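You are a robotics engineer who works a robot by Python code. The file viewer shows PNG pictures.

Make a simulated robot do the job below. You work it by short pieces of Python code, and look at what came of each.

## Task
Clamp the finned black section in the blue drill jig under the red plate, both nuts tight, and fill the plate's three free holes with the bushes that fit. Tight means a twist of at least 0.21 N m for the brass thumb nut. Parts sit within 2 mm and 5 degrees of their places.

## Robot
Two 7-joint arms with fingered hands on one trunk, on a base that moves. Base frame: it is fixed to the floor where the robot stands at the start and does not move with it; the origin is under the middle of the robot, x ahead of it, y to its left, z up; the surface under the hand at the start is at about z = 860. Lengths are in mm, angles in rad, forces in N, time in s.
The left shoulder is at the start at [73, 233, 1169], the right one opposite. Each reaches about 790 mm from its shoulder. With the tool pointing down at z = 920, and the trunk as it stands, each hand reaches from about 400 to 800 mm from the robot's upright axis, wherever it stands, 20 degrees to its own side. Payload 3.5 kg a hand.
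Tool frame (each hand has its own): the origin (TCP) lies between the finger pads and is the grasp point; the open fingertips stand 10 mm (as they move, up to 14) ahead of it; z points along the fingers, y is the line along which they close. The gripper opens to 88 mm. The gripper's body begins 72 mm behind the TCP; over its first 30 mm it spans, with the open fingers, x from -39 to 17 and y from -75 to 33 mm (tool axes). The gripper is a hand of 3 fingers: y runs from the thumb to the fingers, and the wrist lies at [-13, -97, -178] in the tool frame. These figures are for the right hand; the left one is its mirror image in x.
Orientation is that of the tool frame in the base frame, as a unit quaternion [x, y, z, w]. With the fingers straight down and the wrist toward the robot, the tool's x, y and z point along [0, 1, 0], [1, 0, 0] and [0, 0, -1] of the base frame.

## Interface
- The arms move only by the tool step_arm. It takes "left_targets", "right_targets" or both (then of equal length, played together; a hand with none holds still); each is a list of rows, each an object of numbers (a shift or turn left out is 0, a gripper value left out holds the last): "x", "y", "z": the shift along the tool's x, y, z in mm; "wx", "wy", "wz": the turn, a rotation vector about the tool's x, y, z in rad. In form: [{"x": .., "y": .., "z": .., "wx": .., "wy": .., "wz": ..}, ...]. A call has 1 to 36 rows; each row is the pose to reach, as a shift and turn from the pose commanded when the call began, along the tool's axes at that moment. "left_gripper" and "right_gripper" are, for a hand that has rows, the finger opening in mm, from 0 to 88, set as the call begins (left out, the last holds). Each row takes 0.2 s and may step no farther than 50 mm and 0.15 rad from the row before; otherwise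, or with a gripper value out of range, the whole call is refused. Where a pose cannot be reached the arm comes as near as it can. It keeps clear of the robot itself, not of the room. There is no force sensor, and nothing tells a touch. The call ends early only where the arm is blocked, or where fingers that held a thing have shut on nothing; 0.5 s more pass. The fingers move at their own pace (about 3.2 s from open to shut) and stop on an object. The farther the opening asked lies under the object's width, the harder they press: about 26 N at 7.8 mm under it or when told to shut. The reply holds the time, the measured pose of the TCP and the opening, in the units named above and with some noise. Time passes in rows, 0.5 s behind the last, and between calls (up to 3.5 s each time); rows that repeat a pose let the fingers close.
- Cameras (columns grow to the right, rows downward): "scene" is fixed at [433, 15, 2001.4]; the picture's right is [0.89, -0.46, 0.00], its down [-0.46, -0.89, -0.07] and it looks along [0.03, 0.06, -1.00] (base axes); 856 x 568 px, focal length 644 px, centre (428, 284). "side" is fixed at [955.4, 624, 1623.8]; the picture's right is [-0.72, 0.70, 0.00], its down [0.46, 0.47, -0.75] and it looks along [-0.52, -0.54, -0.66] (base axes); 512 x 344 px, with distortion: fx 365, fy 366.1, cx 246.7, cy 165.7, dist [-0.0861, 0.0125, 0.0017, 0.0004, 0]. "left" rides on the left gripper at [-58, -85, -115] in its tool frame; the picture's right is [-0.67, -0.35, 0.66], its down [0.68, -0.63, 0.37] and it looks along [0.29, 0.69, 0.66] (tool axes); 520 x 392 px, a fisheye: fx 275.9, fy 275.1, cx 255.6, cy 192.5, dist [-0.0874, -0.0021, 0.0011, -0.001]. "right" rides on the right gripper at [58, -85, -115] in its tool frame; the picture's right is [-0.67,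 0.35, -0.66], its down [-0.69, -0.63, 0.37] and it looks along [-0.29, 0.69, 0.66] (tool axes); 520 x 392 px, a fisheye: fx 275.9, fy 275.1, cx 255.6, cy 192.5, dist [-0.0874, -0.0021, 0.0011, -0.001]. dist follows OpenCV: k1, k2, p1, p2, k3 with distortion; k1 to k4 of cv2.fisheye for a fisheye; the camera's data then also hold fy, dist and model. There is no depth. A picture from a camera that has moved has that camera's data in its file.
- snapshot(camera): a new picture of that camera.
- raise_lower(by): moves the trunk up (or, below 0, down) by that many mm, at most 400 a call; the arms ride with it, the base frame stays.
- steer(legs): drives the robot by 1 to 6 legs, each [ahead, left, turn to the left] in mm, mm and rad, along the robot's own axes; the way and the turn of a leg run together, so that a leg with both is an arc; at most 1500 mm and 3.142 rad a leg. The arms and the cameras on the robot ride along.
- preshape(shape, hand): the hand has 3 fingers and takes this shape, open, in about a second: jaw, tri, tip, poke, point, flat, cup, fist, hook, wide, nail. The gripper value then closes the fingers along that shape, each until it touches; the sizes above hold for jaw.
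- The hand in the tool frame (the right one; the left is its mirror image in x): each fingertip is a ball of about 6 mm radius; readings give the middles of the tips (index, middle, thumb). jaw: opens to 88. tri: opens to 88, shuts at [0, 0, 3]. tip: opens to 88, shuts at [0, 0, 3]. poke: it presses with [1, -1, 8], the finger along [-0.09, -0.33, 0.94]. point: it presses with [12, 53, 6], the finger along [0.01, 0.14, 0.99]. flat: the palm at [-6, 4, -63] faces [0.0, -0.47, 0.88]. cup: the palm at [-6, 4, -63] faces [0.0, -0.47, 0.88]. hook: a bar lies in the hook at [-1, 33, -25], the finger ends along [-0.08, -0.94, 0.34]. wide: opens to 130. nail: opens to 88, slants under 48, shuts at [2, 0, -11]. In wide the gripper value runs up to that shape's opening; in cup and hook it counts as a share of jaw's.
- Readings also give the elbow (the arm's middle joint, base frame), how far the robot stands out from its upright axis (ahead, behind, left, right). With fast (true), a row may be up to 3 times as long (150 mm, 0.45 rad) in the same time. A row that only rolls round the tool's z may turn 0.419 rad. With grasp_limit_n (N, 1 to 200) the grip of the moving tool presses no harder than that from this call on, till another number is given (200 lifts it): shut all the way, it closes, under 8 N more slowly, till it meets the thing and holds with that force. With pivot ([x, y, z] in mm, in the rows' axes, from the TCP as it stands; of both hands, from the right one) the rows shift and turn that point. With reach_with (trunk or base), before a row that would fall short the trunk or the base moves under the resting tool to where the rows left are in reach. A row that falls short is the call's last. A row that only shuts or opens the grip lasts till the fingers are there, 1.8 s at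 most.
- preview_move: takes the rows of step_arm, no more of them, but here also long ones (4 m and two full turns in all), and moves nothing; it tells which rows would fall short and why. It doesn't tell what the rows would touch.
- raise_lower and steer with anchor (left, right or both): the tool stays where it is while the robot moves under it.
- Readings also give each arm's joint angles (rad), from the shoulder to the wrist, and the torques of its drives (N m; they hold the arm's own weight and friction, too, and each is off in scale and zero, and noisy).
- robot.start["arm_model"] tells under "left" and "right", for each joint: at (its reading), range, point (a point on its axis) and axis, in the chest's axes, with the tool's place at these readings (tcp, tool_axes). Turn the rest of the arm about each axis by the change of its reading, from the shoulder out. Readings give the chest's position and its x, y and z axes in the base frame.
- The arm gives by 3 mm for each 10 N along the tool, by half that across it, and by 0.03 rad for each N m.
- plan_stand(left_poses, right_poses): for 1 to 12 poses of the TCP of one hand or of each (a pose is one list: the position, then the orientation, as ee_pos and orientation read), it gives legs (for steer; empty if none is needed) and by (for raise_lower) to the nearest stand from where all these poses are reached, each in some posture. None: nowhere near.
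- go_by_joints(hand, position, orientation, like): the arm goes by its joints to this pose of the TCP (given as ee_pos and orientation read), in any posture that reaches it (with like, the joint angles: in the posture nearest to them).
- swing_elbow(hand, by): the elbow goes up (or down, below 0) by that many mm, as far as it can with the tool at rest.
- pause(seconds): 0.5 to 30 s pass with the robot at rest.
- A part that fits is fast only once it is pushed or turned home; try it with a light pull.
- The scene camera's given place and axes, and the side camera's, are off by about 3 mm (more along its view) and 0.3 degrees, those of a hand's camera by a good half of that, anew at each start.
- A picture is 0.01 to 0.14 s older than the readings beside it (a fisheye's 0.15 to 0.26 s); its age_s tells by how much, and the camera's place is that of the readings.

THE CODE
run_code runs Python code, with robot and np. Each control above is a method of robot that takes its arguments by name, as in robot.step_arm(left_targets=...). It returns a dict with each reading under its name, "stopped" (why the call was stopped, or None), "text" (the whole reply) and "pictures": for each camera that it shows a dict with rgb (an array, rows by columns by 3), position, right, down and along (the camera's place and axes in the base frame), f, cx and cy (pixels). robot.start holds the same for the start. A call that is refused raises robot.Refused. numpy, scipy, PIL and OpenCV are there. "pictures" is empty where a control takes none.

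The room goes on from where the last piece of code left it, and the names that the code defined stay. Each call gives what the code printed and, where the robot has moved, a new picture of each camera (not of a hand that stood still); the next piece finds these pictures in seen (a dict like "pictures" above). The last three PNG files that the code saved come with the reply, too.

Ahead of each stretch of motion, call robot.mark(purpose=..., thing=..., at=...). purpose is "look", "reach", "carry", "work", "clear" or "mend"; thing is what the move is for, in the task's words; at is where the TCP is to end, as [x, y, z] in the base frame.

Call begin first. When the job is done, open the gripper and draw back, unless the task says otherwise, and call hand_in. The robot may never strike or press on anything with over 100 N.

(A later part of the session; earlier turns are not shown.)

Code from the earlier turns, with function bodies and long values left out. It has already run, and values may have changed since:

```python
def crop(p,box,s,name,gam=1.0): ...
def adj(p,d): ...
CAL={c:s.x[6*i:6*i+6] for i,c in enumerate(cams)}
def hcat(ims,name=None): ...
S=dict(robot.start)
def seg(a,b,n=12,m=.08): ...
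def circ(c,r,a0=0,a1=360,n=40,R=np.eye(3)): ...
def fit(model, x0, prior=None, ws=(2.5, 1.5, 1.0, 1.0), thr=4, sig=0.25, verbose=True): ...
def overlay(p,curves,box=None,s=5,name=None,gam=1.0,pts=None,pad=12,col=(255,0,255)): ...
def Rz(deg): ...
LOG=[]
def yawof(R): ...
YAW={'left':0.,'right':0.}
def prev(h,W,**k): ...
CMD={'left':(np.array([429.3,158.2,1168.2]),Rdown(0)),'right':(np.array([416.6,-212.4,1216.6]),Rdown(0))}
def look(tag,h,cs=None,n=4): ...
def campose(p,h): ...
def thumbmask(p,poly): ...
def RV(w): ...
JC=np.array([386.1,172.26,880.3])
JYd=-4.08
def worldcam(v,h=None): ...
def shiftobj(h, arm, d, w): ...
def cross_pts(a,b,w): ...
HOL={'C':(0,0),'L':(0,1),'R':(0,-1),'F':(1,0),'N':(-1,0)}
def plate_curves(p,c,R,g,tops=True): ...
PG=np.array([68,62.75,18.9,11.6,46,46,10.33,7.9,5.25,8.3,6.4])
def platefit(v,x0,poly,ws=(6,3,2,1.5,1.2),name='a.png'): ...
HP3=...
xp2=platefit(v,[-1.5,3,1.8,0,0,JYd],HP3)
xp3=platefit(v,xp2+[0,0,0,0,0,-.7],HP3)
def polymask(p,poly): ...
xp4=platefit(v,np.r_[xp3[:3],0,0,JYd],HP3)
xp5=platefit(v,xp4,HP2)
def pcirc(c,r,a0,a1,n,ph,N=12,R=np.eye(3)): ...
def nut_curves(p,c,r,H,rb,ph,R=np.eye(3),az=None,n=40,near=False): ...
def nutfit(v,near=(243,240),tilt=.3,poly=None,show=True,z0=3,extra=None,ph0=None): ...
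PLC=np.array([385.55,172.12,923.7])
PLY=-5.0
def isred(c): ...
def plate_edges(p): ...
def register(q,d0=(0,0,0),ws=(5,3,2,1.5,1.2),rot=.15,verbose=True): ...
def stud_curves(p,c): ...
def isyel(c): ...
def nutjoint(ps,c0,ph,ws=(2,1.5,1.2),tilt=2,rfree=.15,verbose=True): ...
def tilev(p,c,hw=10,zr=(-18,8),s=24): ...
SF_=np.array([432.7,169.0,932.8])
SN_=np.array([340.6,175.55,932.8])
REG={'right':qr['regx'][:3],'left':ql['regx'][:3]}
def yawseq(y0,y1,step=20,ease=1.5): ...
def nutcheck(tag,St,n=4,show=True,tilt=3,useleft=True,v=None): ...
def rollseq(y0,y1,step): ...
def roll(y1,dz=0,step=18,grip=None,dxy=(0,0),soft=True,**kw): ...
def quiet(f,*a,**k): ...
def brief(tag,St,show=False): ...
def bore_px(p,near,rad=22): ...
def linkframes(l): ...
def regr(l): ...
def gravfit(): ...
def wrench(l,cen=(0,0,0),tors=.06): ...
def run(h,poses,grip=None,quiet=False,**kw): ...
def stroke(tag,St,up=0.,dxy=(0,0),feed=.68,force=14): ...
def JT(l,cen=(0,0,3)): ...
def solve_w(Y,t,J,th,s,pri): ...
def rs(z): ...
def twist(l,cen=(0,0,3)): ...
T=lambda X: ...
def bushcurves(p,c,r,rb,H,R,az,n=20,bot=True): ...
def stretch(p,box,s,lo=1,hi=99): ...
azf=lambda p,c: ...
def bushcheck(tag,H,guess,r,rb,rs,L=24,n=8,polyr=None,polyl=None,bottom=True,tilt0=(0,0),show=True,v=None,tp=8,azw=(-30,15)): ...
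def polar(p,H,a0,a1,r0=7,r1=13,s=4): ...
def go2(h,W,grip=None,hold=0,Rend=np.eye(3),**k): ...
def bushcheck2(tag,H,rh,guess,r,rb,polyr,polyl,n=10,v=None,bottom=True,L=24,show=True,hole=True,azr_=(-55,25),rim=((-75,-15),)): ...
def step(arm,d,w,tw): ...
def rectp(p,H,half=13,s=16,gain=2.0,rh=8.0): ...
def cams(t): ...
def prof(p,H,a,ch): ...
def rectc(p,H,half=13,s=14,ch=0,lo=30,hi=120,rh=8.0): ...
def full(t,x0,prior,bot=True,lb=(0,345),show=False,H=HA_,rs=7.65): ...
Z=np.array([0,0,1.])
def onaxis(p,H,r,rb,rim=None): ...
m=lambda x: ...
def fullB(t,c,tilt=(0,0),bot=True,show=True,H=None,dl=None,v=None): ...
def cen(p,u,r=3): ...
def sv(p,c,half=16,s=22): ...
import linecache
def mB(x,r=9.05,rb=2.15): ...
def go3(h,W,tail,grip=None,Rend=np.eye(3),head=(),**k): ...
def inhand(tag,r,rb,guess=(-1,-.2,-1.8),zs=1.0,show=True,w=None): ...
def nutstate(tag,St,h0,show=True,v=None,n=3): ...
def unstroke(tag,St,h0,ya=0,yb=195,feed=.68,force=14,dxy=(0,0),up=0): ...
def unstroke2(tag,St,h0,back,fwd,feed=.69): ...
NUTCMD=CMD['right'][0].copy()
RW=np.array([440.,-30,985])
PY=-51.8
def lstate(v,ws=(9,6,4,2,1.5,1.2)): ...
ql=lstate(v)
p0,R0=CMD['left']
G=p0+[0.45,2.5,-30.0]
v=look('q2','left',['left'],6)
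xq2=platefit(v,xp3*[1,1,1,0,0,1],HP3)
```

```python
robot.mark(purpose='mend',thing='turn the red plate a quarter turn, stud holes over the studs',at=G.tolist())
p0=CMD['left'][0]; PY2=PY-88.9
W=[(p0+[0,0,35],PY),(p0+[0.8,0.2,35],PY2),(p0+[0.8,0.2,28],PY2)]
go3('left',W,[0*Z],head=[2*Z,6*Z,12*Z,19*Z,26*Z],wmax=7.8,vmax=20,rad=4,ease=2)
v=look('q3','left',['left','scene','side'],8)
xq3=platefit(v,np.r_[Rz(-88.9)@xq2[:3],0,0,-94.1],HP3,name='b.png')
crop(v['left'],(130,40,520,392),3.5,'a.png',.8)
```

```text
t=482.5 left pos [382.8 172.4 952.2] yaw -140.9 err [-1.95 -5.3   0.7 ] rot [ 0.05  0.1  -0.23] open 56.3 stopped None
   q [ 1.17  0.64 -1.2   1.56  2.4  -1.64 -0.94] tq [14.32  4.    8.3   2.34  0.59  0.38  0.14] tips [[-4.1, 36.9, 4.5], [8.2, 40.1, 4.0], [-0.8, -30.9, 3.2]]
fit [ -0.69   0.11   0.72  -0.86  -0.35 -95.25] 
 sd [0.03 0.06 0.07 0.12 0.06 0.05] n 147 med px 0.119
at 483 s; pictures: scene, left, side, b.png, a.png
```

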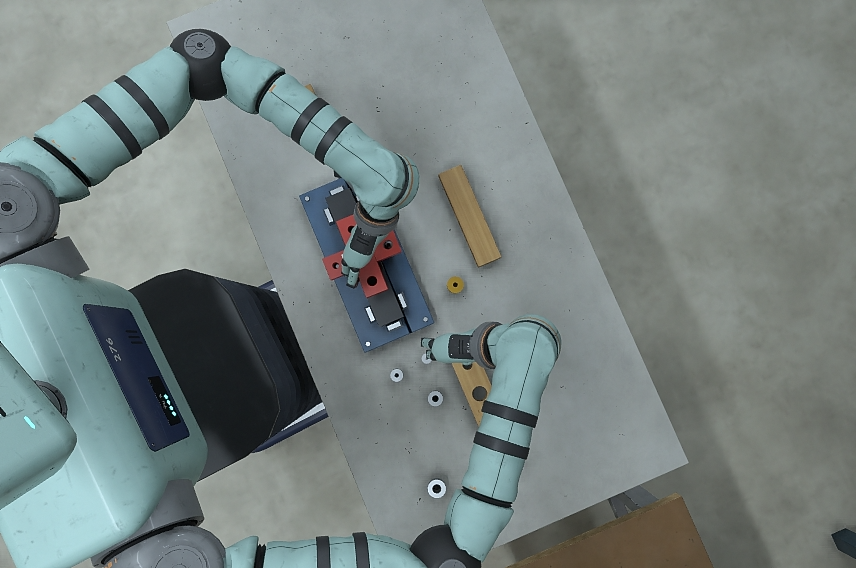

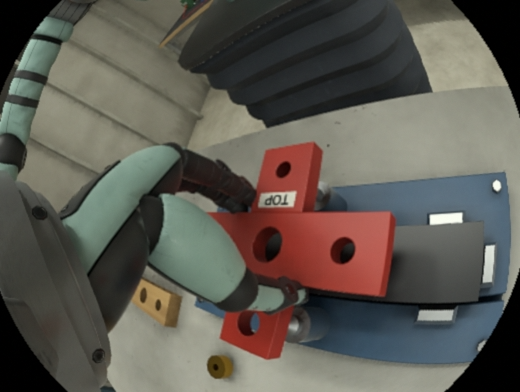

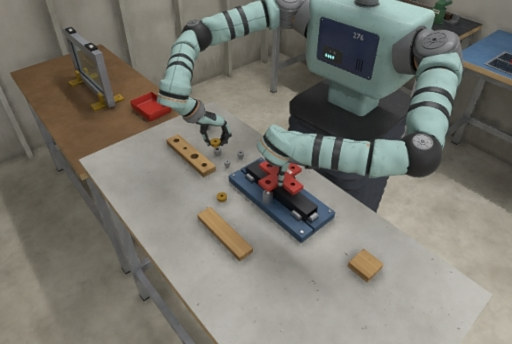

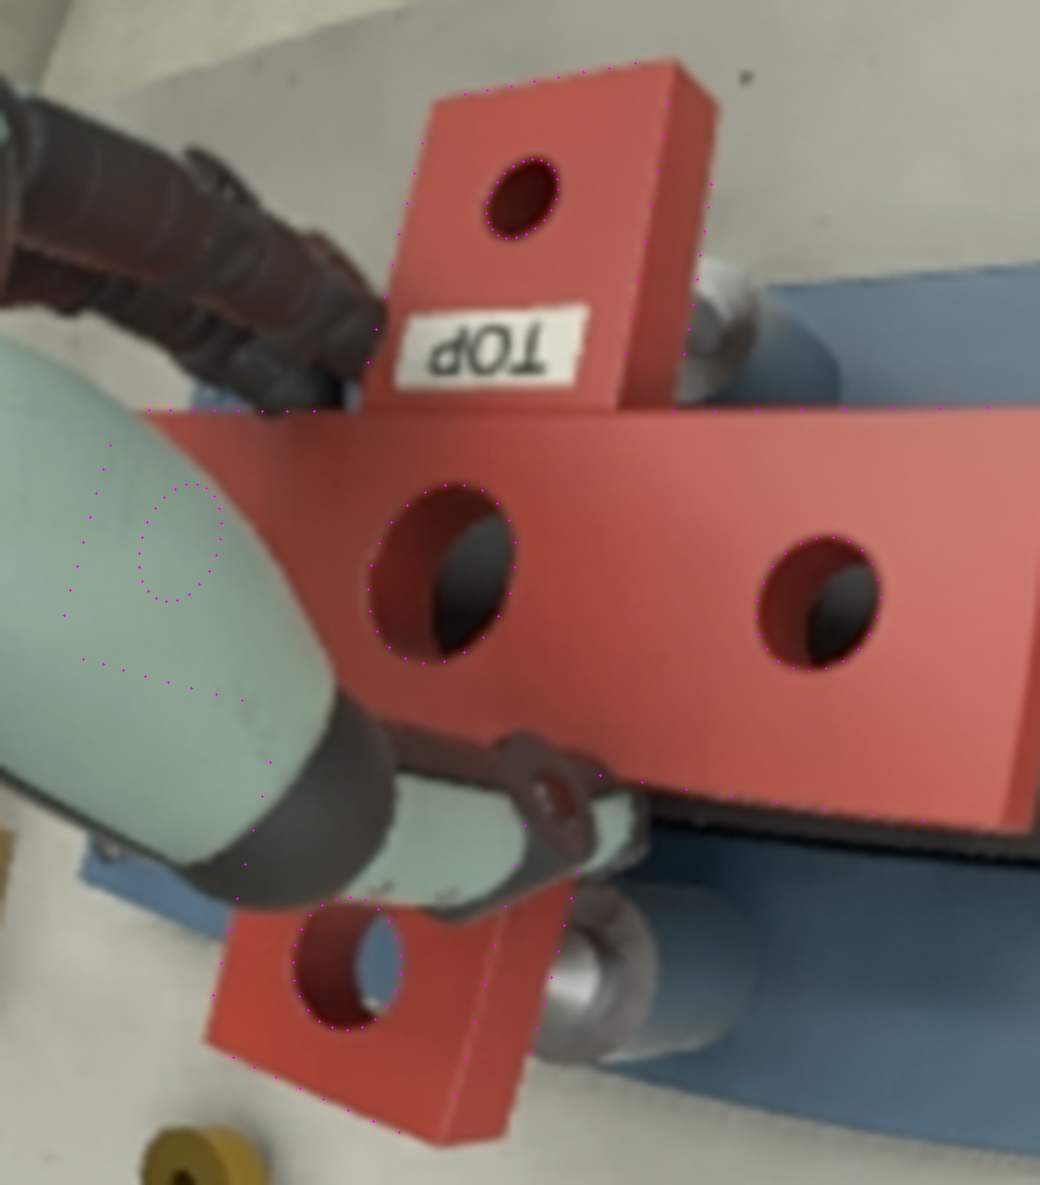

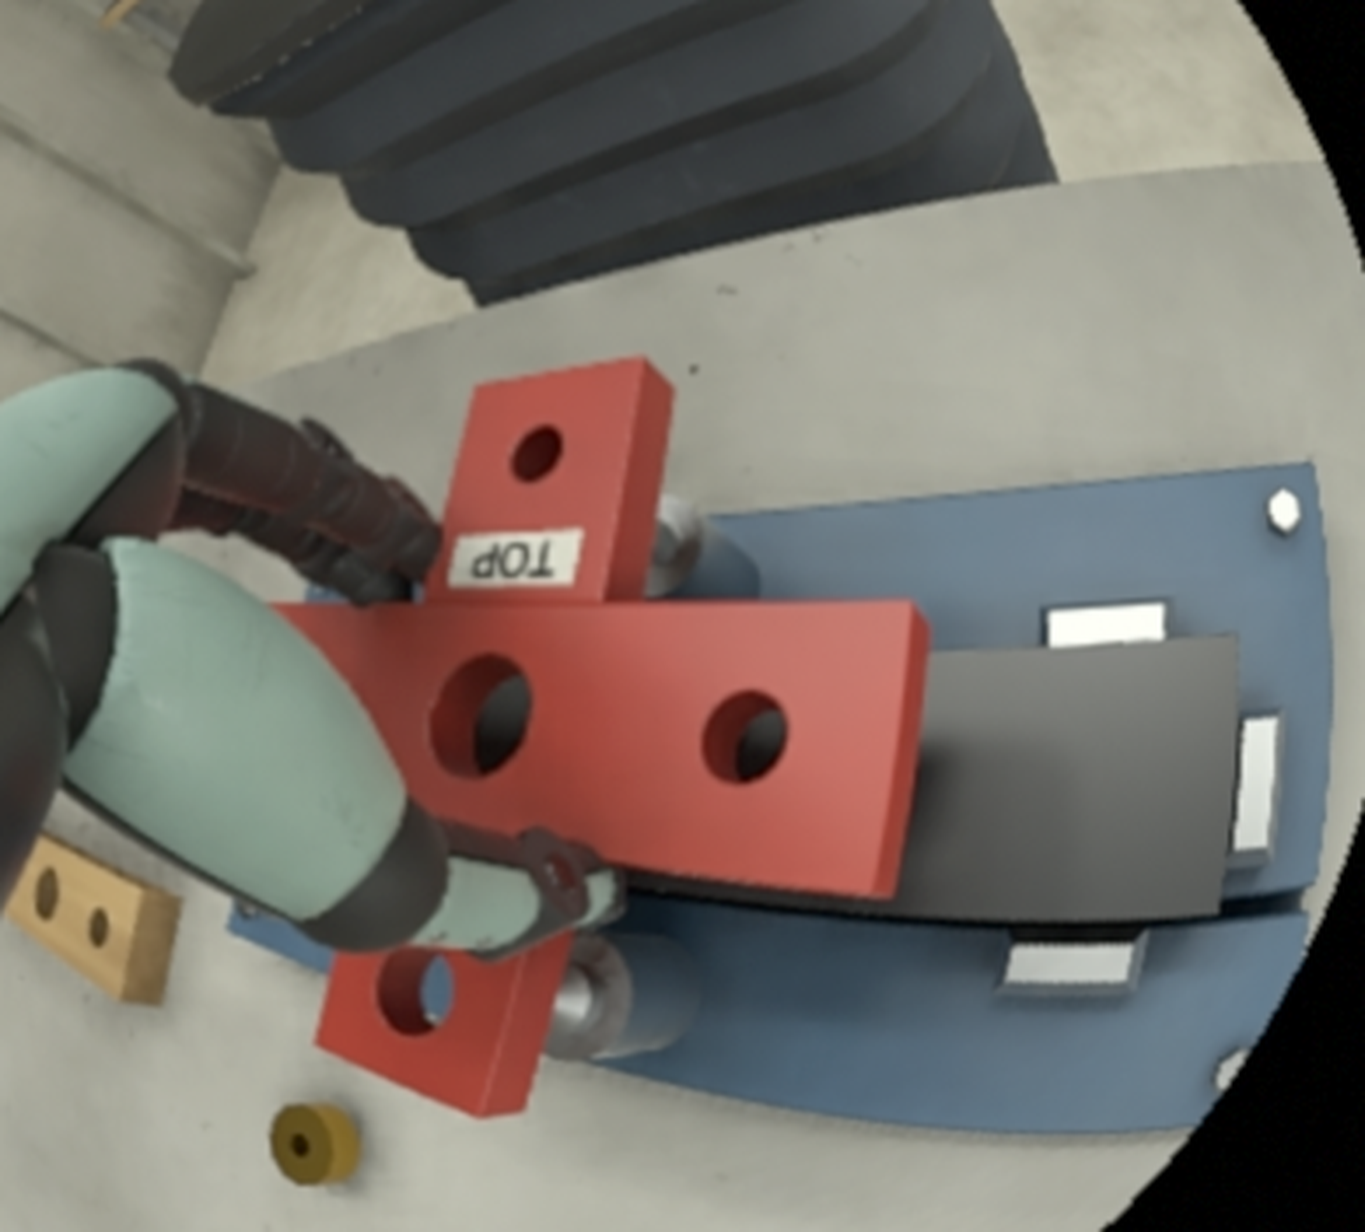

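```python
q=worldcam(v,'left'); thumbmask(q,HP3); pt,Rt=campose(v['left'],'left')
def jigm(x):
    R=RV([x[3],x[4],0])@Rz(x[5]); hw,hl=66.,150.; zs=31.3; zp=x[6]
    L=[seg((-hw,0,0),(-hw,hl,0),24,.05),seg((-hw,hl,0),(10,hl,0),14),seg((hw,-5,0),(hw,135,0),24),seg((hw,-145,0),(hw,-100,0),8),
       seg((-22.5,70,zs),(-22.5,120,zs),10),seg((22.5,30,zs),(22.5,120,zs),16),seg((-22.5,120,zs),(22.5,120,zs),10),
       circ((46,0,zp),x[7],10,150,20),circ((-46,0,zp),x[8],50,190,16),circ((46,0,0),x[7],30,140,14),circ((-46,0,0),x[8],90,150,10)]
    return [(q,X@R.T+x[:3]) for X in L]
xj=fit(jigm,np.r_[JC-[2.5,-2.5,-3.5],0,0,JYd,31,14,11.5],prior=[9,9,9,.3,.3,1,1,1,1],ws=(5,3,2,1.5,1.2),thr=2)
overlay(q,[X for p,X in jigm(xj)],s=4.5,name='a.png',gam=.7)
jR=RV([xj[3],xj[4],0])@Rz(xj[5]); rel=jR.T@(pt+xq3[:3]-xj[:3]); print('hand cam: plate in jig',rel,xq3[3:]-xj[3:6])
qs=adj(v['scene'],CAL['scene']); qd=adj(v['side'],CAL['side'])
polymask(qs,[(350,200),(352,228),(340,258),(340,275),(350,290),(362,285),(366,266),(384,236),(400,215),(400,200)])
polymask(qd,[(258,140),(262,158),(272,168),(278,186),(290,186),(290,168),(300,160),(300,140)])
def m2(x): return sum([plate_curves(p,JC+Rz(JYd)@x[:3],RV([x[3],x[4],0])@Rz(x[5]),PG) for p in (qs,qd)],[])
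x=fit(m2,np.r_[rel,xq3[3:]],prior=[5,5,1,.3,.3,2],ws=(1.5,1,1))
hcat([overlay(p,[X for pp,X in m2(x) if pp is p]+[circ(s_,3,n=10) for s_ in (SF_,SN_)],s=9) for p in (qs,qd)],'b.png')
print(Rz(JYd).T@((SF_+SN_)/2-JC), Rz(JYd).T@(PLC-JC))
```

```text
fit [383.47 173.44 881.83  -0.15  -0.42  -4.3   30.36  13.79  10.51] 
 sd [0.05 0.09 0.15 0.09 0.06 0.03 0.2  0.11 0.1 ] n 153 med px 0.163
hand cam: plate in jig [-0.07 -1.13 71.99] [ -0.71   0.07 -90.95]
fit [ -0.31  -1.06  71.03  -1.05  -0.34 -95.23] 
 sd [0.07 0.06 0.15 0.19 0.17 0.08] n 245 med px 0.132
[ 0.55  0.05 52.5 ] [-0.54 -0.18 43.4 ]
at 483 s; pictures: a.png, b.png
```

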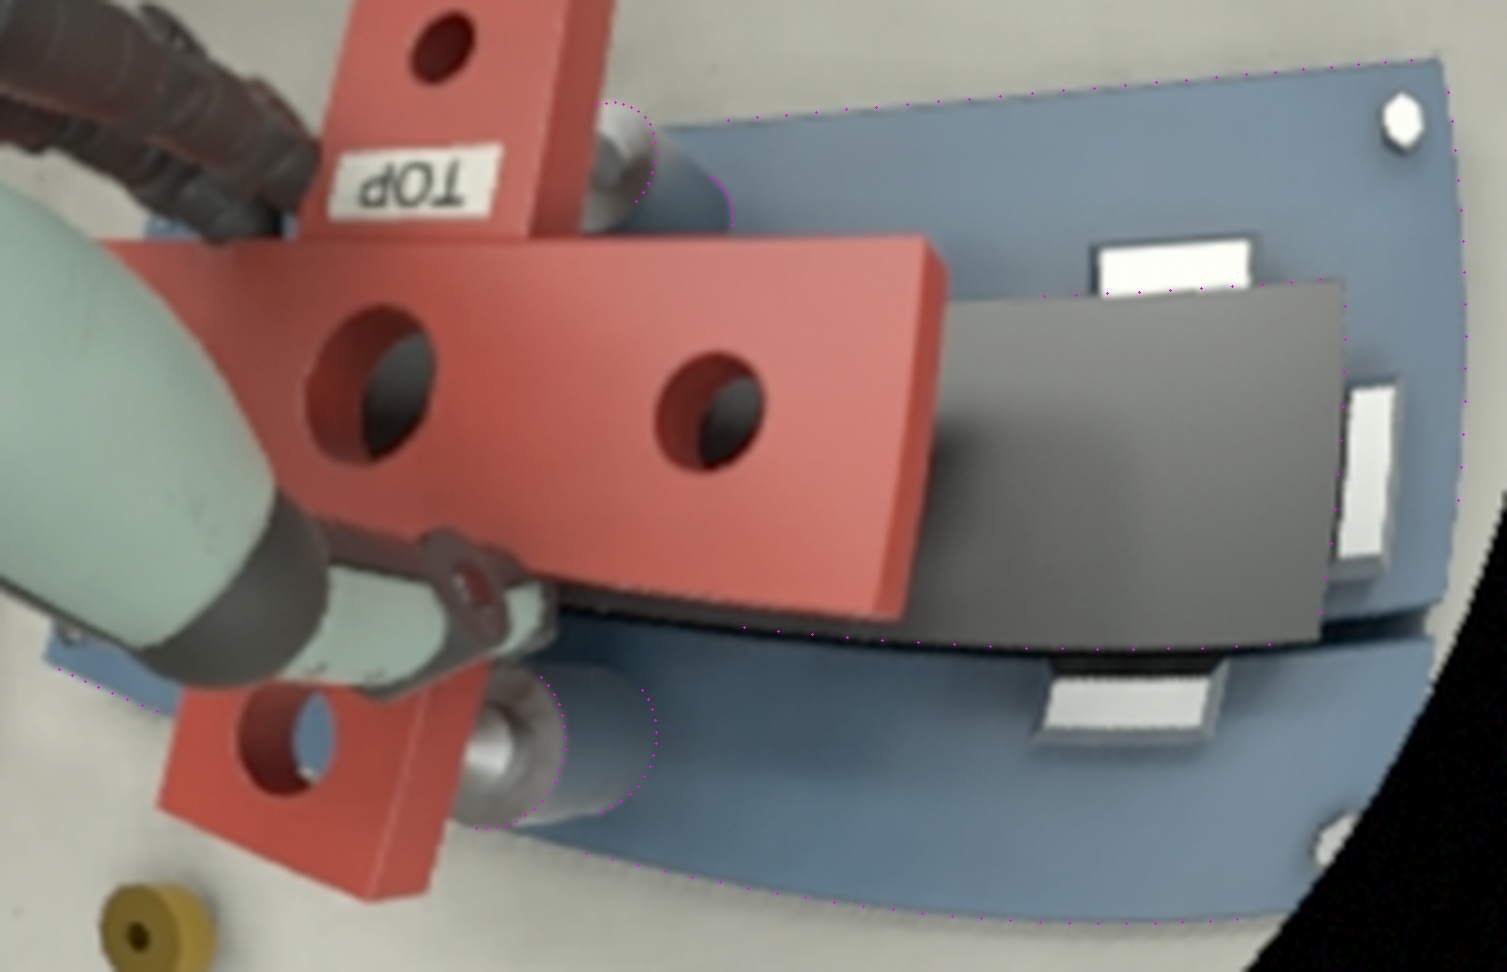

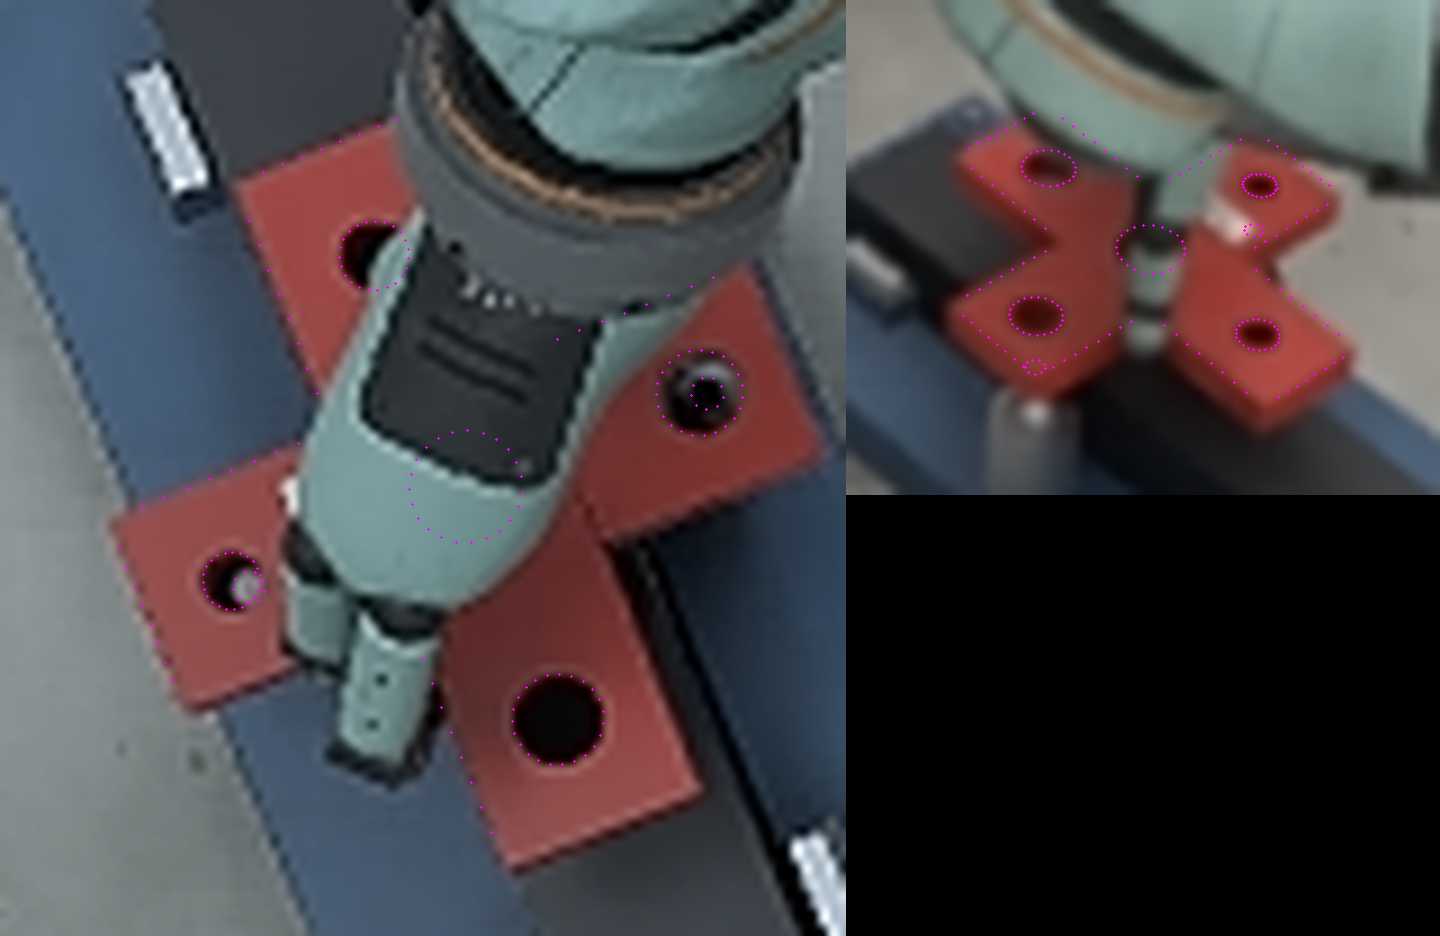

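```python
robot.mark(purpose='carry',thing='red plate',at=G.tolist())
p1,R1=shiftobj('left',xq3[:3],Rz(JYd)@[.45,1.0,-28.6],[.8,.1,1.05])
run('left',[(p1+z*Z,R1) for z in (26,22.5,19,15,11,7,4,1.5,0,0)])
v=look('q4','left',['left','scene','side'],8)
def platestate(v,x0,poly=HP3):
    global q
    xq=platefit(v,x0,poly,name='b.png')
    q=worldcam(v,'left'); thumbmask(q,poly); pt,Rt=campose(v['left'],'left')
    mm=lambda x:[c for i,c in enumerate(jigm(x)) if i in (0,1,2,4,5,6,9)]
    xj_=fit(mm,xj,prior=[9,9,9,.3,.3,1,.01,.01,.01],ws=(5,3,2,1.5,1.2),thr=2,verbose=False)
    jR=RV([xj_[3],xj_[4],0])@Rz(xj_[5]); rel=jR.T@(pt+xq[:3]-xj_[:3]); print('hand cam: plate in jig',rel,xq[3:]-xj_[3:6])
    overlay(q,[X for p,X in mm(xj_)],s=4.5,name='a.png',gam=.7)
    qs=adj(v['scene'],CAL['scene']); qd=adj(v['side'],CAL['side'])
    polymask(qs,np.array([(350,200),(352,228),(338,258),(338,275),(348,294),(362,288),(366,266),(384,236),(400,215),(400,200)])+[1,1])
    polymask(qd,np.array([(258,140),(262,158),(272,168),(278,188),(290,188),(290,168),(300,160),(300,140)])+[0,7])
    m2=lambda x:sum([plate_curves(p,JC+Rz(JYd)@x[:3],RV([x[3],x[4],0])@Rz(x[5]),PG) for p in (qs,qd)],[])
    x=fit(m2,np.r_[rel,xq[3:]],prior=[5,5,2,.3,.3,2],ws=(1.5,1,1)); return xq,x
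xq4,x=platestate(v,np.r_[xq3[:3],0,0,-94.2])
```

```text
t=484.6 left pos [384.3 172.3 925. ] yaw -139.8 err [-0.97 -6.39  2.1 ] rot [ 0.01  0.28 -0.15] open 56.3 stopped None
   q [ 1.13  0.61 -1.21  1.51  2.35 -1.62 -0.97] tq [13.84  2.98  7.62  1.8   0.58  0.2   0.09] tips [[-4.1, 36.9, 4.5], [10.0, 39.5, 3.9], [0.1, -32.1, 3.4]]
fit [ -0.65   0.12   0.76  -0.14  -0.01 -93.98] 
 sd [0.03 0.06 0.08 0.12 0.06 0.05] n 142 med px 0.132
hand cam: plate in jig [ 0.47 -0.15 42.3 ] [  0.11   0.54 -89.77]
fit [  0.51  -0.33  43.45  -0.11   0.05 -93.66] 
 sd [0.07 0.07 0.16 0.17 0.2  0.08] n 216 med px 0.131
at 485 s; pictures: scene, left, side, b.png, a.png
```

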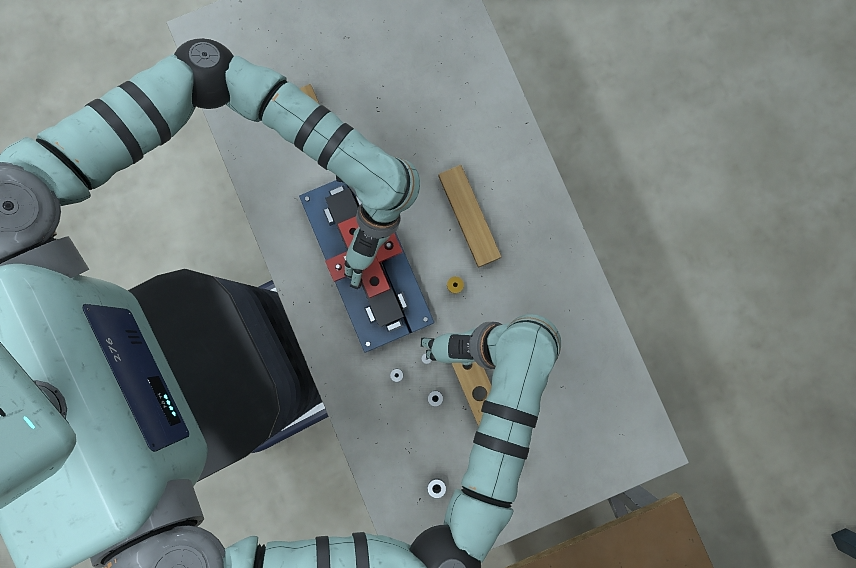

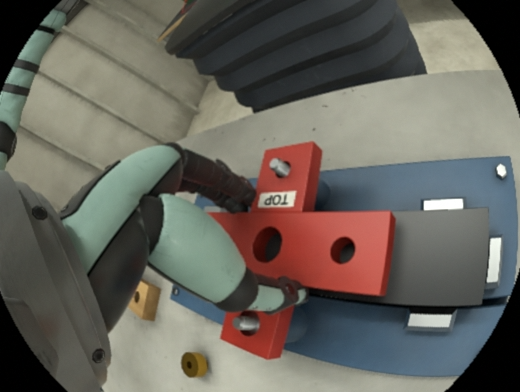

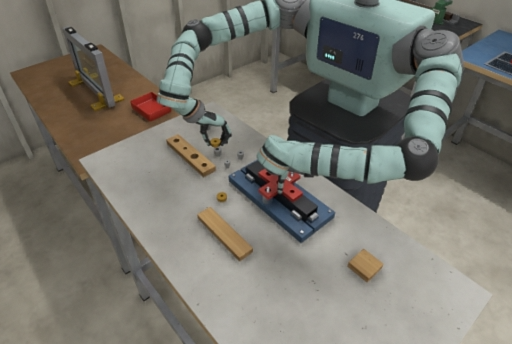

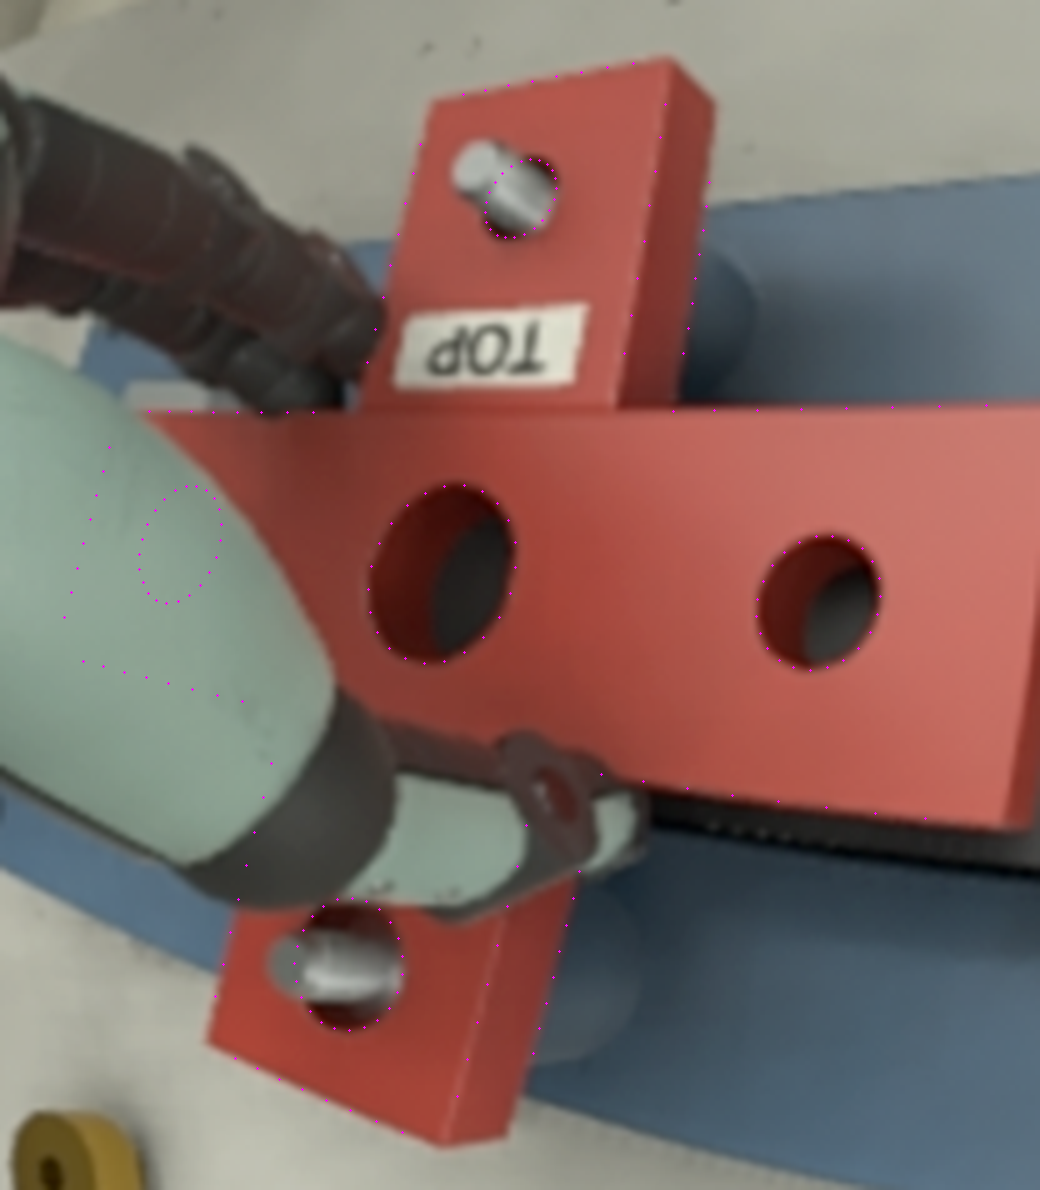

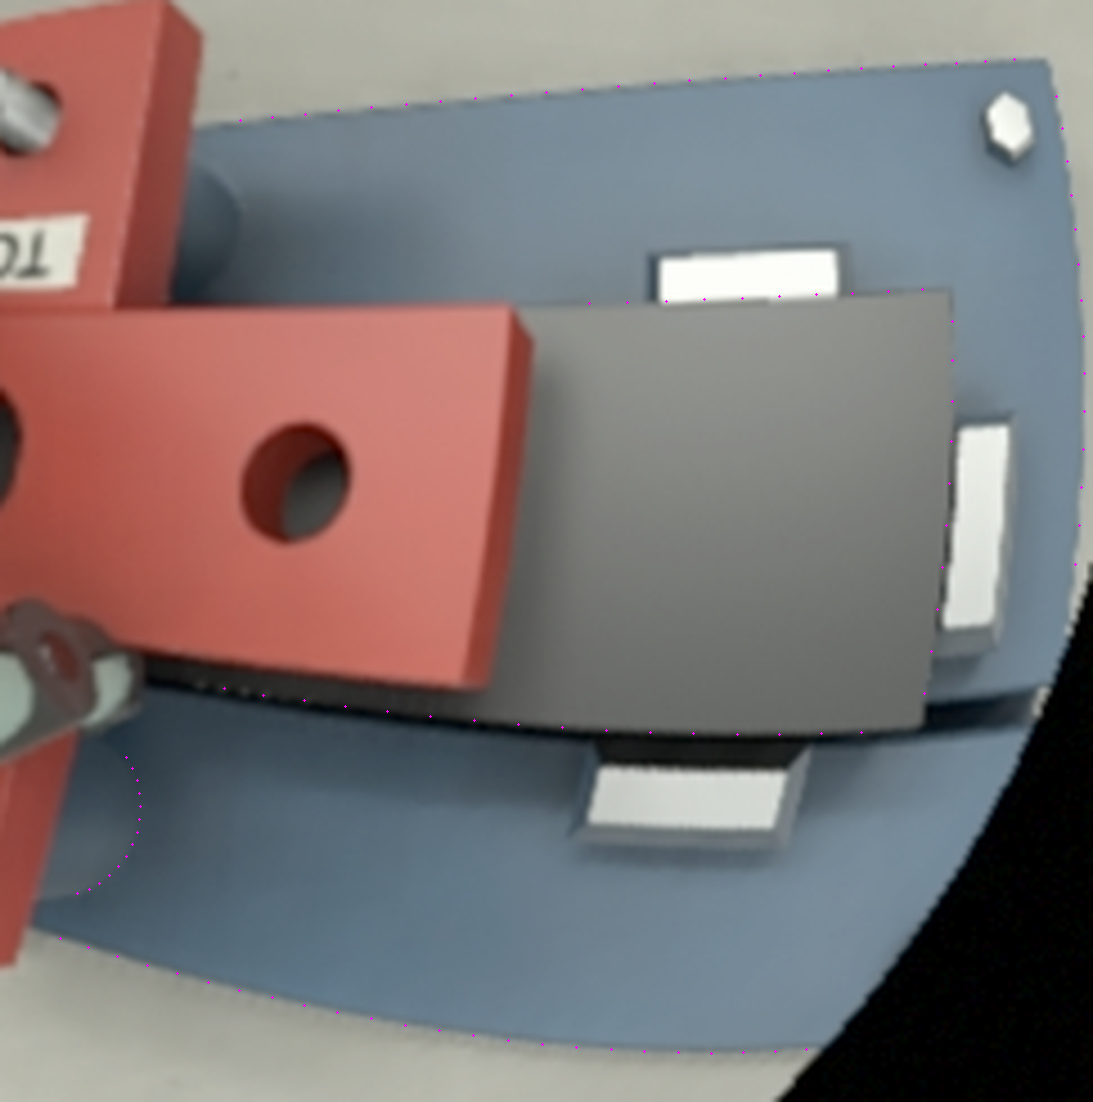

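```python
robot.mark(purpose='clear',thing='red plate',at=[410.,378.,970.])
run('left',[CMD['left']],grip=78)
p0=CMD['left'][0]; YAW['left']=yawof(CMD['left'][1])
W=[(p0+[0,0,46],YAW['left']),((410,378,970),-55)]
go3('left',W,[0*Z],head=[4*Z,12*Z],rad=20,wmax=8)
v=look('q5','left',['left','scene','side'],8)
qs=adj(v['scene'],CAL['scene']); qd=adj(v['side'],CAL['side'])
def plate_top(p,c,R,g,cam0=None):
    a,b,w,t,hx,hy=g[:6]; V=cross_pts(a,b,w); cam=Rz(JYd-90).T@(p['position']-JC); L=[]
    for i in range(12):
        u,v_=np.array(V[i]),np.array(V[(i+1)%12]); d=v_-u; nrm=np.array([d[1],-d[0]])
        if nrm@(cam[:2]-u)<0: L.append(seg(np.r_[u,0],np.r_[v_,0],8,.15))
    for k,r_ in zip(HOL,g[6:11]):
        if k in 'CFN': L.append(circ((HOL[k][0]*hx,HOL[k][1]*hy,0),r_,n=24))
    return [(p,X@R.T+c) for X in L]
x=fit(lambda x:sum([plate_top(p,JC+Rz(JYd)@x[:3],Rz(x[3]),PG) for p in (qs,qd)],[]),[.5,-.3,43.4,-93.8],ws=(1.5,1,1))
PLC0,PLY0=PLC.copy(),PLY
PLC=JC+Rz(JYd)@np.r_[x[:2],43.4]; PLY=x[3]; HOLES_ON='CFN'; print(PLC,PLY)
ql=register(worldcam(v,'left'),REG['left'],ws=(7,5,3,2,1.5,1.2)); overlay(ql,[ql['regX']]+[circ(s_,3.3,n=14) for s_ in (SF_,SN_)],s=8,name='a.png',gam=.8,pad=15)
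hcat([rectp(qs,PLC,half=75,s=6,gain=1.2,rh=10.35)],'b.png')
```

```text
t=486.1 left pos [384.  173.3 923.5] yaw -139.8 err [-1.27 -5.39  0.6 ] rot [ 0.01  0.28 -0.15] open 80.8 stopped None
   q [ 1.13  0.61 -1.21  1.51  2.35 -1.62 -0.97] tq [13.55  3.6   7.45  2.    0.43  0.19  0.09] tips [[-4.5, 48.5, 1.4], [10.8, 47.4, 2.9], [0.7, -46.0, 1.8]]
t=489.7 left pos [408.2 374.  970.8] yaw -54.8 err [-1.8 -4.   0.8] rot [-0.29  0.15  0.17] open 78.0 stopped None
   q [ 0.82  1.44 -1.06  2.08  1.71 -0.75  0.01] tq [8.95 7.18 7.48 1.36 0.17 0.27 0.1 ] tips [[-5.2, 44.9, 3.4], [10.3, 45.3, 3.5], [0.7, -46.0, 1.8]]
fit [  0.56  -0.25  43.73 -93.76] 
 sd [0.06 0.06 0.16 0.07] n 245 med px 0.115
[386.64 171.97 923.7 ] -93.75557568130752
reg [ 3.78 -2.54 -5.28  0.15 -0.02 -0.72] n 284 med 0.23
at 490 s; pictures: scene, left, side, a.png, b.png
```

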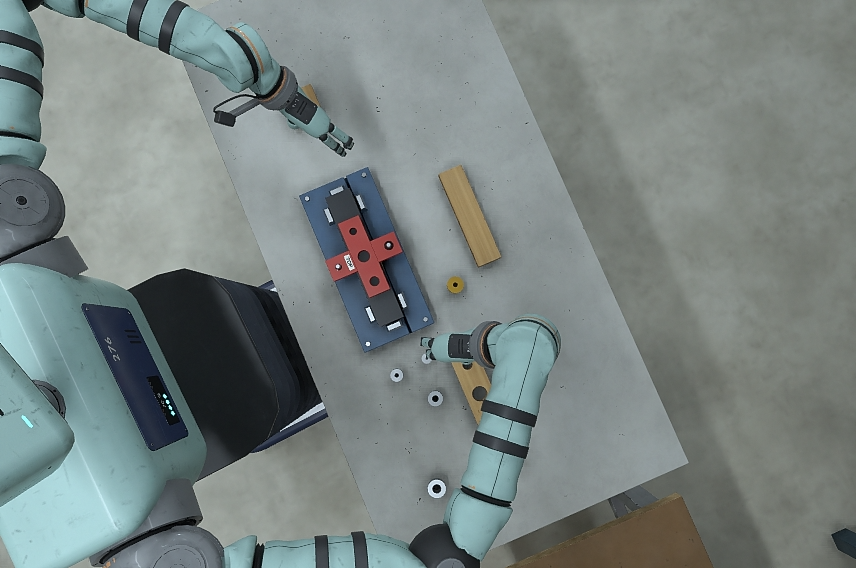

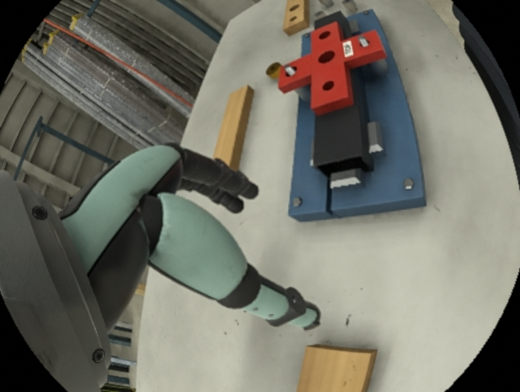

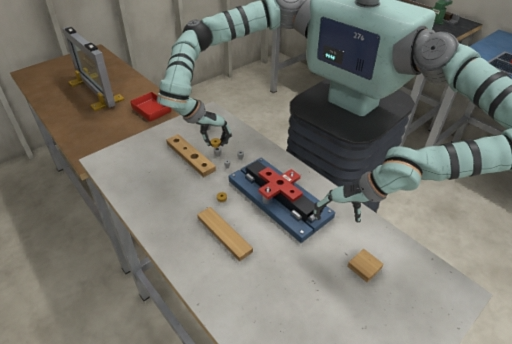

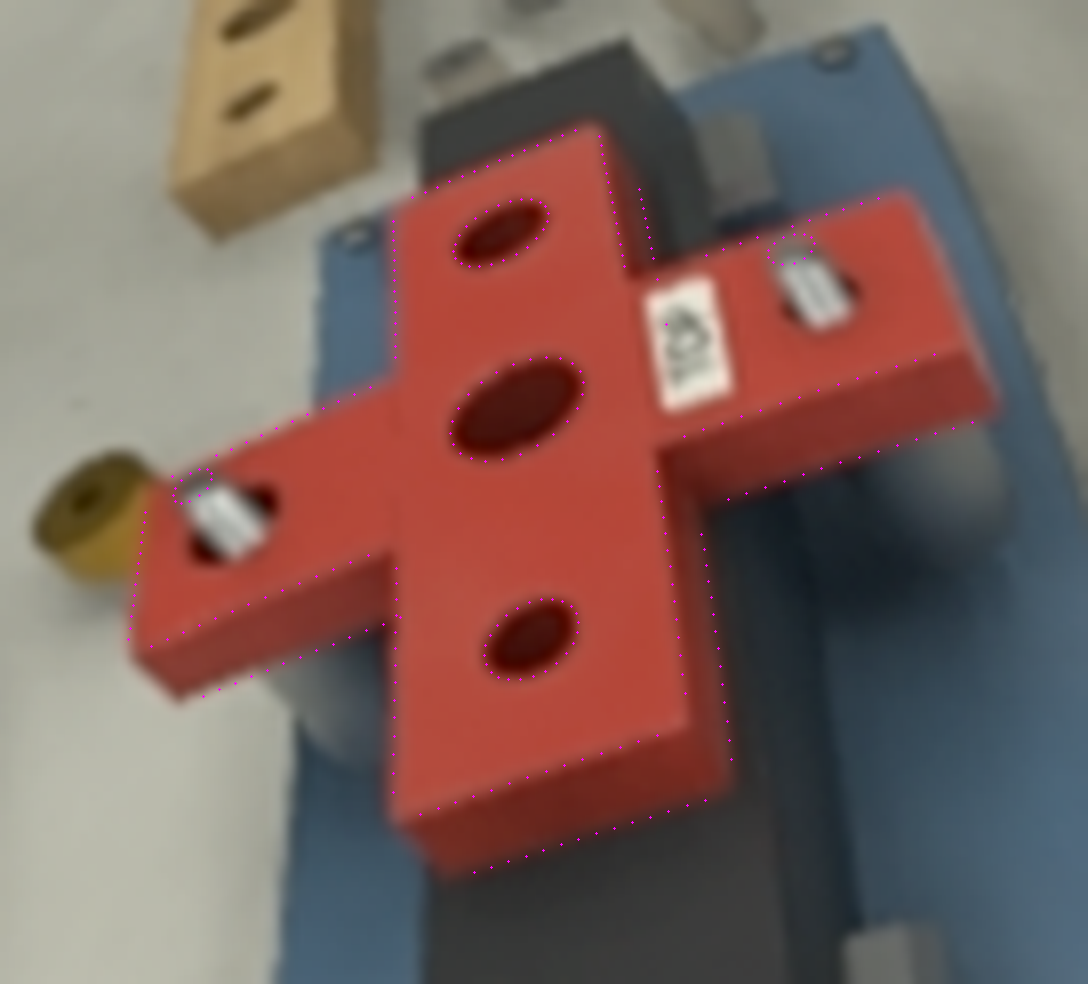

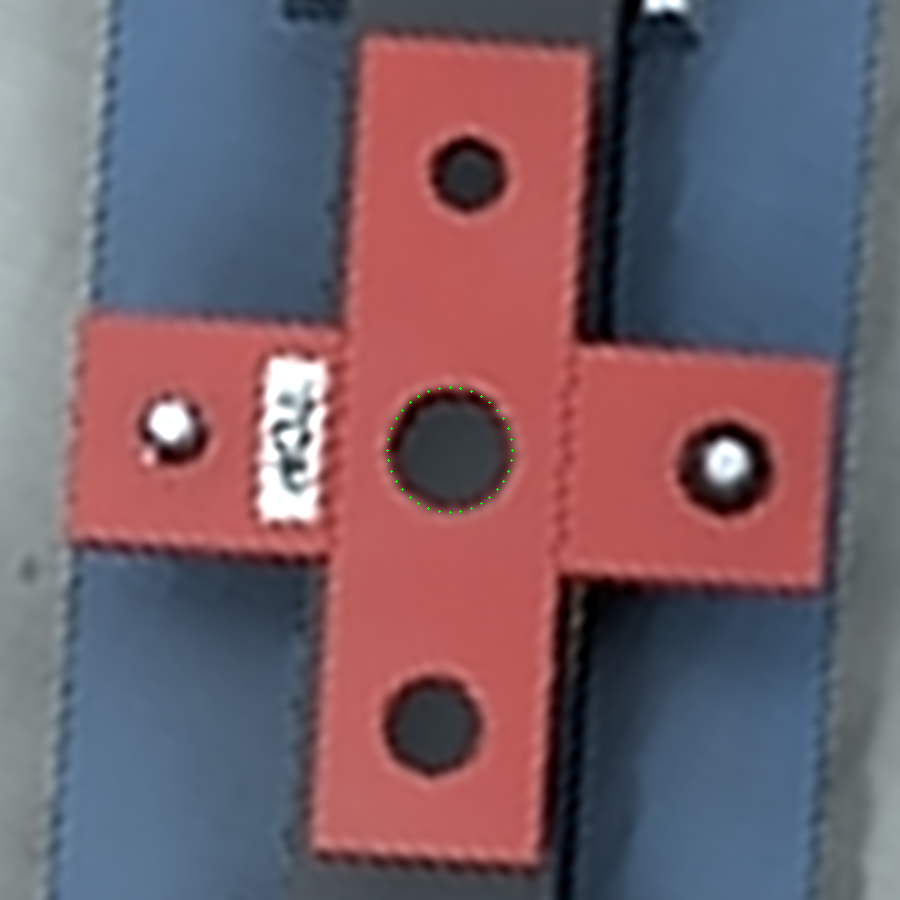

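```python
tg=NUTCMD+[0.3,-0.8,6]
robot.mark(purpose='carry',thing='far brass thumb nut',at=[float(a) for a in tg-8*Z])
go3('right',[(tg+[0,-3,28],185),(tg,185)],[0*Z],rad=18,wmax=8,vmax=30,ease=2.5)
v,x=nutcheck('r1',SF_)
```

```text
t=492.2 right pos [428.  169.7 951.7] yaw -175.2 err [-1.   3.7 -0.1] rot [ 0.08 -0.08 -0.22] open 21.6 stopped None
   q [ 1.44  0.03 -1.27  0.66  2.71 -2.34 -1.43] tq [20.61  4.81  2.18  1.56  0.24  0.1   0.1 ] tips [[5.9, 16.8, 3.1], [-8.8, 16.0, 2.2], [0.5, -18.0, 2.0]]
nut: rel [0.03 0.44 3.69] tool [-0.44 -0.09 -3.68] phase 16.9 tilt [-1.79  0.7 ] world [429.47 169.46 956.45] res 0.24
reg [ 3.09 -1.62 -3.51  0.51  0.07 -0.05] n 145 med 0.11
reg [ 4.08 -2.73 -2.35  0.33  0.24  0.06] n 269 med 0.24
nut joint [431.81 169.34 952.7   16.09   0.05   0.2   15.18] sd [0.07 0.05 0.05 0.84 0.41 0.43 0.05]
nut top - stud tip [-0.89  0.34 19.9 ] (right only [-0.24 -0.05 20.75] ) over plate 29.00 tcp-cmd [ 3.42  2.54 -1.94] nut in tool [-0.87  0.53 -2.83] yaw -175.2
if on the axis: over plate 29.98 side miss [-0.08 -0.13] phase 16.1
at 492 s; pictures: scene, right, side, a.png
```

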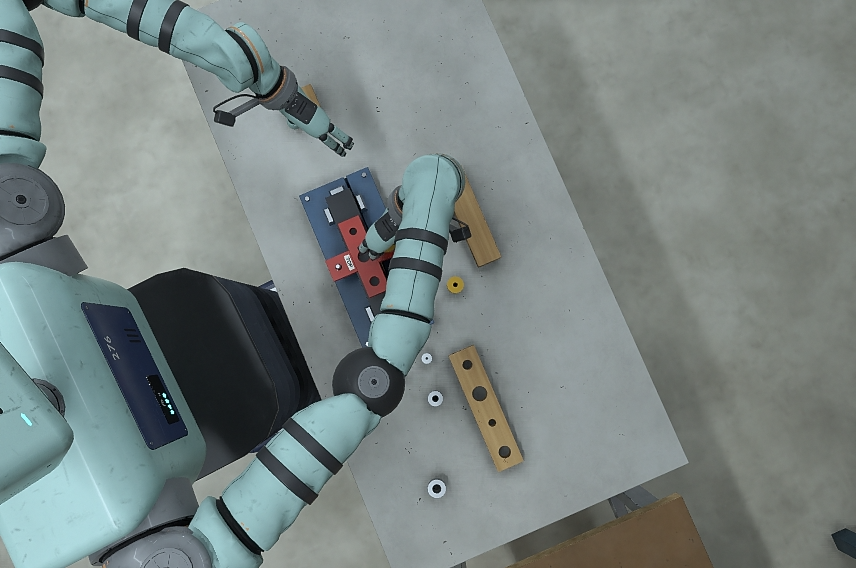

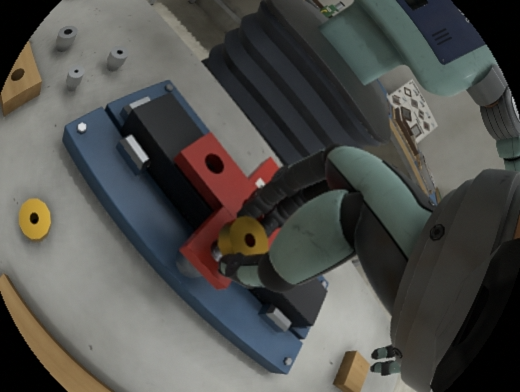

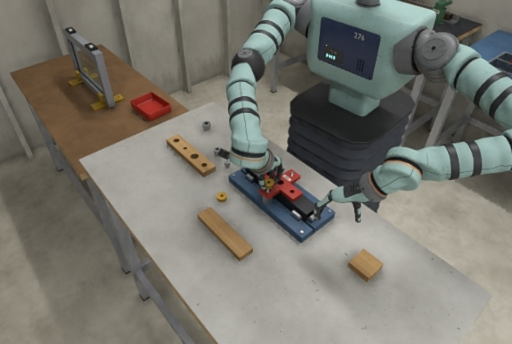

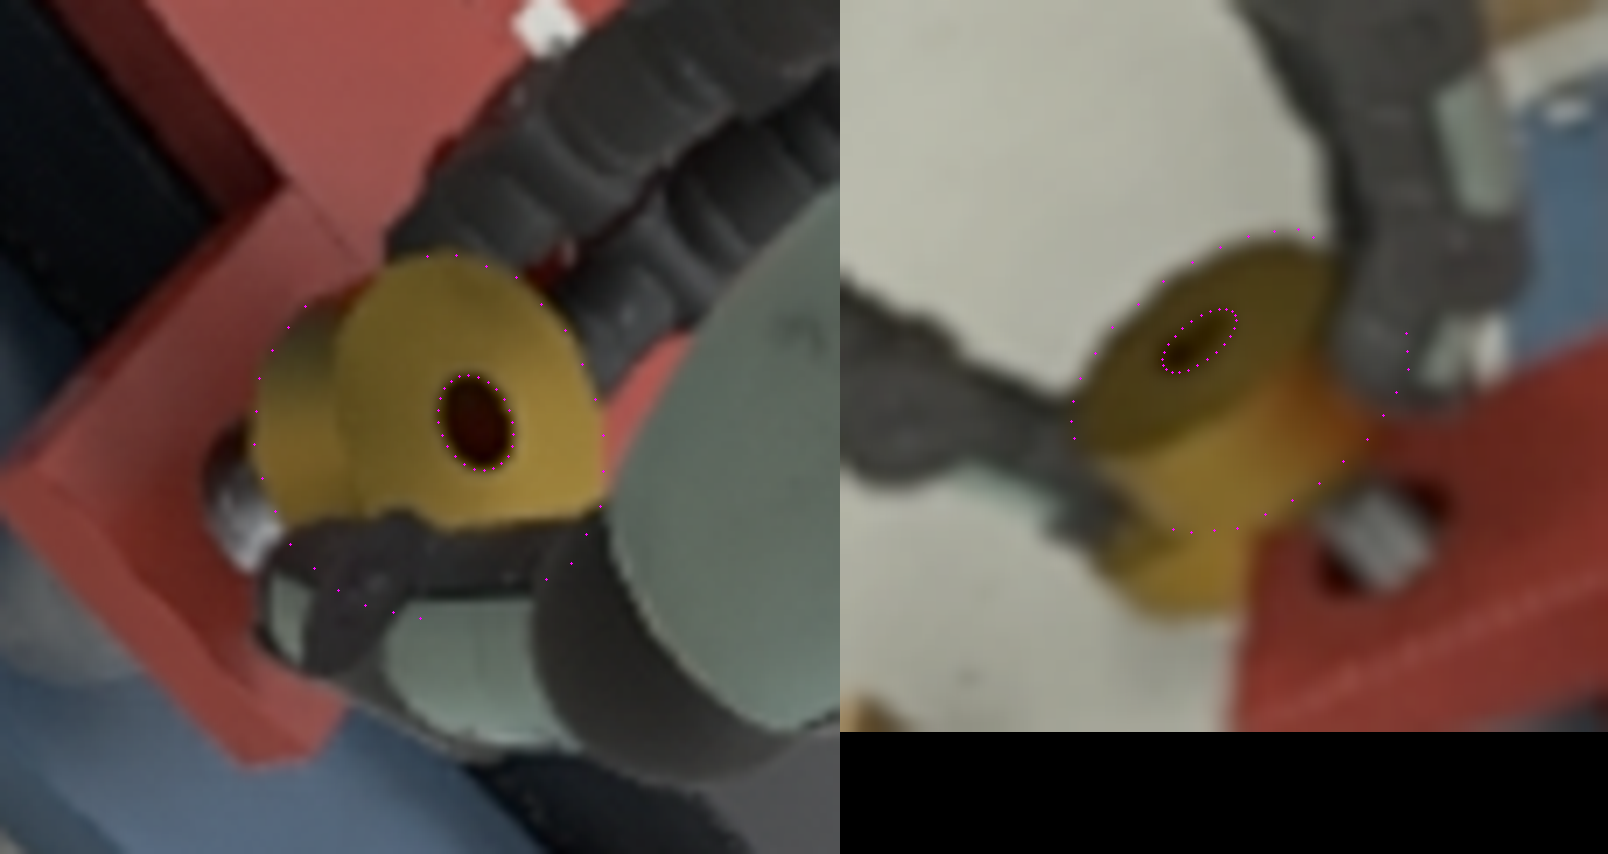

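```python
p0,R0=CMD['right']; p1=p0+[.5,-.2,-9.1]
run('right',[(p1+z*Z,R0) for z in (7.3,5,2.6,.8,0,0)]); print(twist(LOG[-1])[0])
v=nutstate('r2',SF_,21)
```

```text
t=493.5 right pos [429.  168.3 943.3] yaw -175.2 err [-0.5  2.5  0.6] rot [ 0.08 -0.08 -0.22] open 21.6 stopped None
   q [ 1.42  0.01 -1.26  0.62  2.68 -2.33 -1.46] tq [19.97  3.35  1.93  1.22  0.14 -0.01  0.07] tips [[5.9, 16.8, 3.1], [-9.4, 17.3, 2.9], [0.5, -18.0, 2.0]]
[-0.42 -1.1  -0.27  0.    0.01 -0.02]
r2 t 493.5 h 20.99 off [-0.39  0.13] phase 17.3 yaw -175.0 in tool [-0.44  0.46 -3.28] tilt [0.34 0.98] res 0.27 tips x [5.9, -9.4, 0.5]
at 494 s; pictures: scene, right, side, a.png
```

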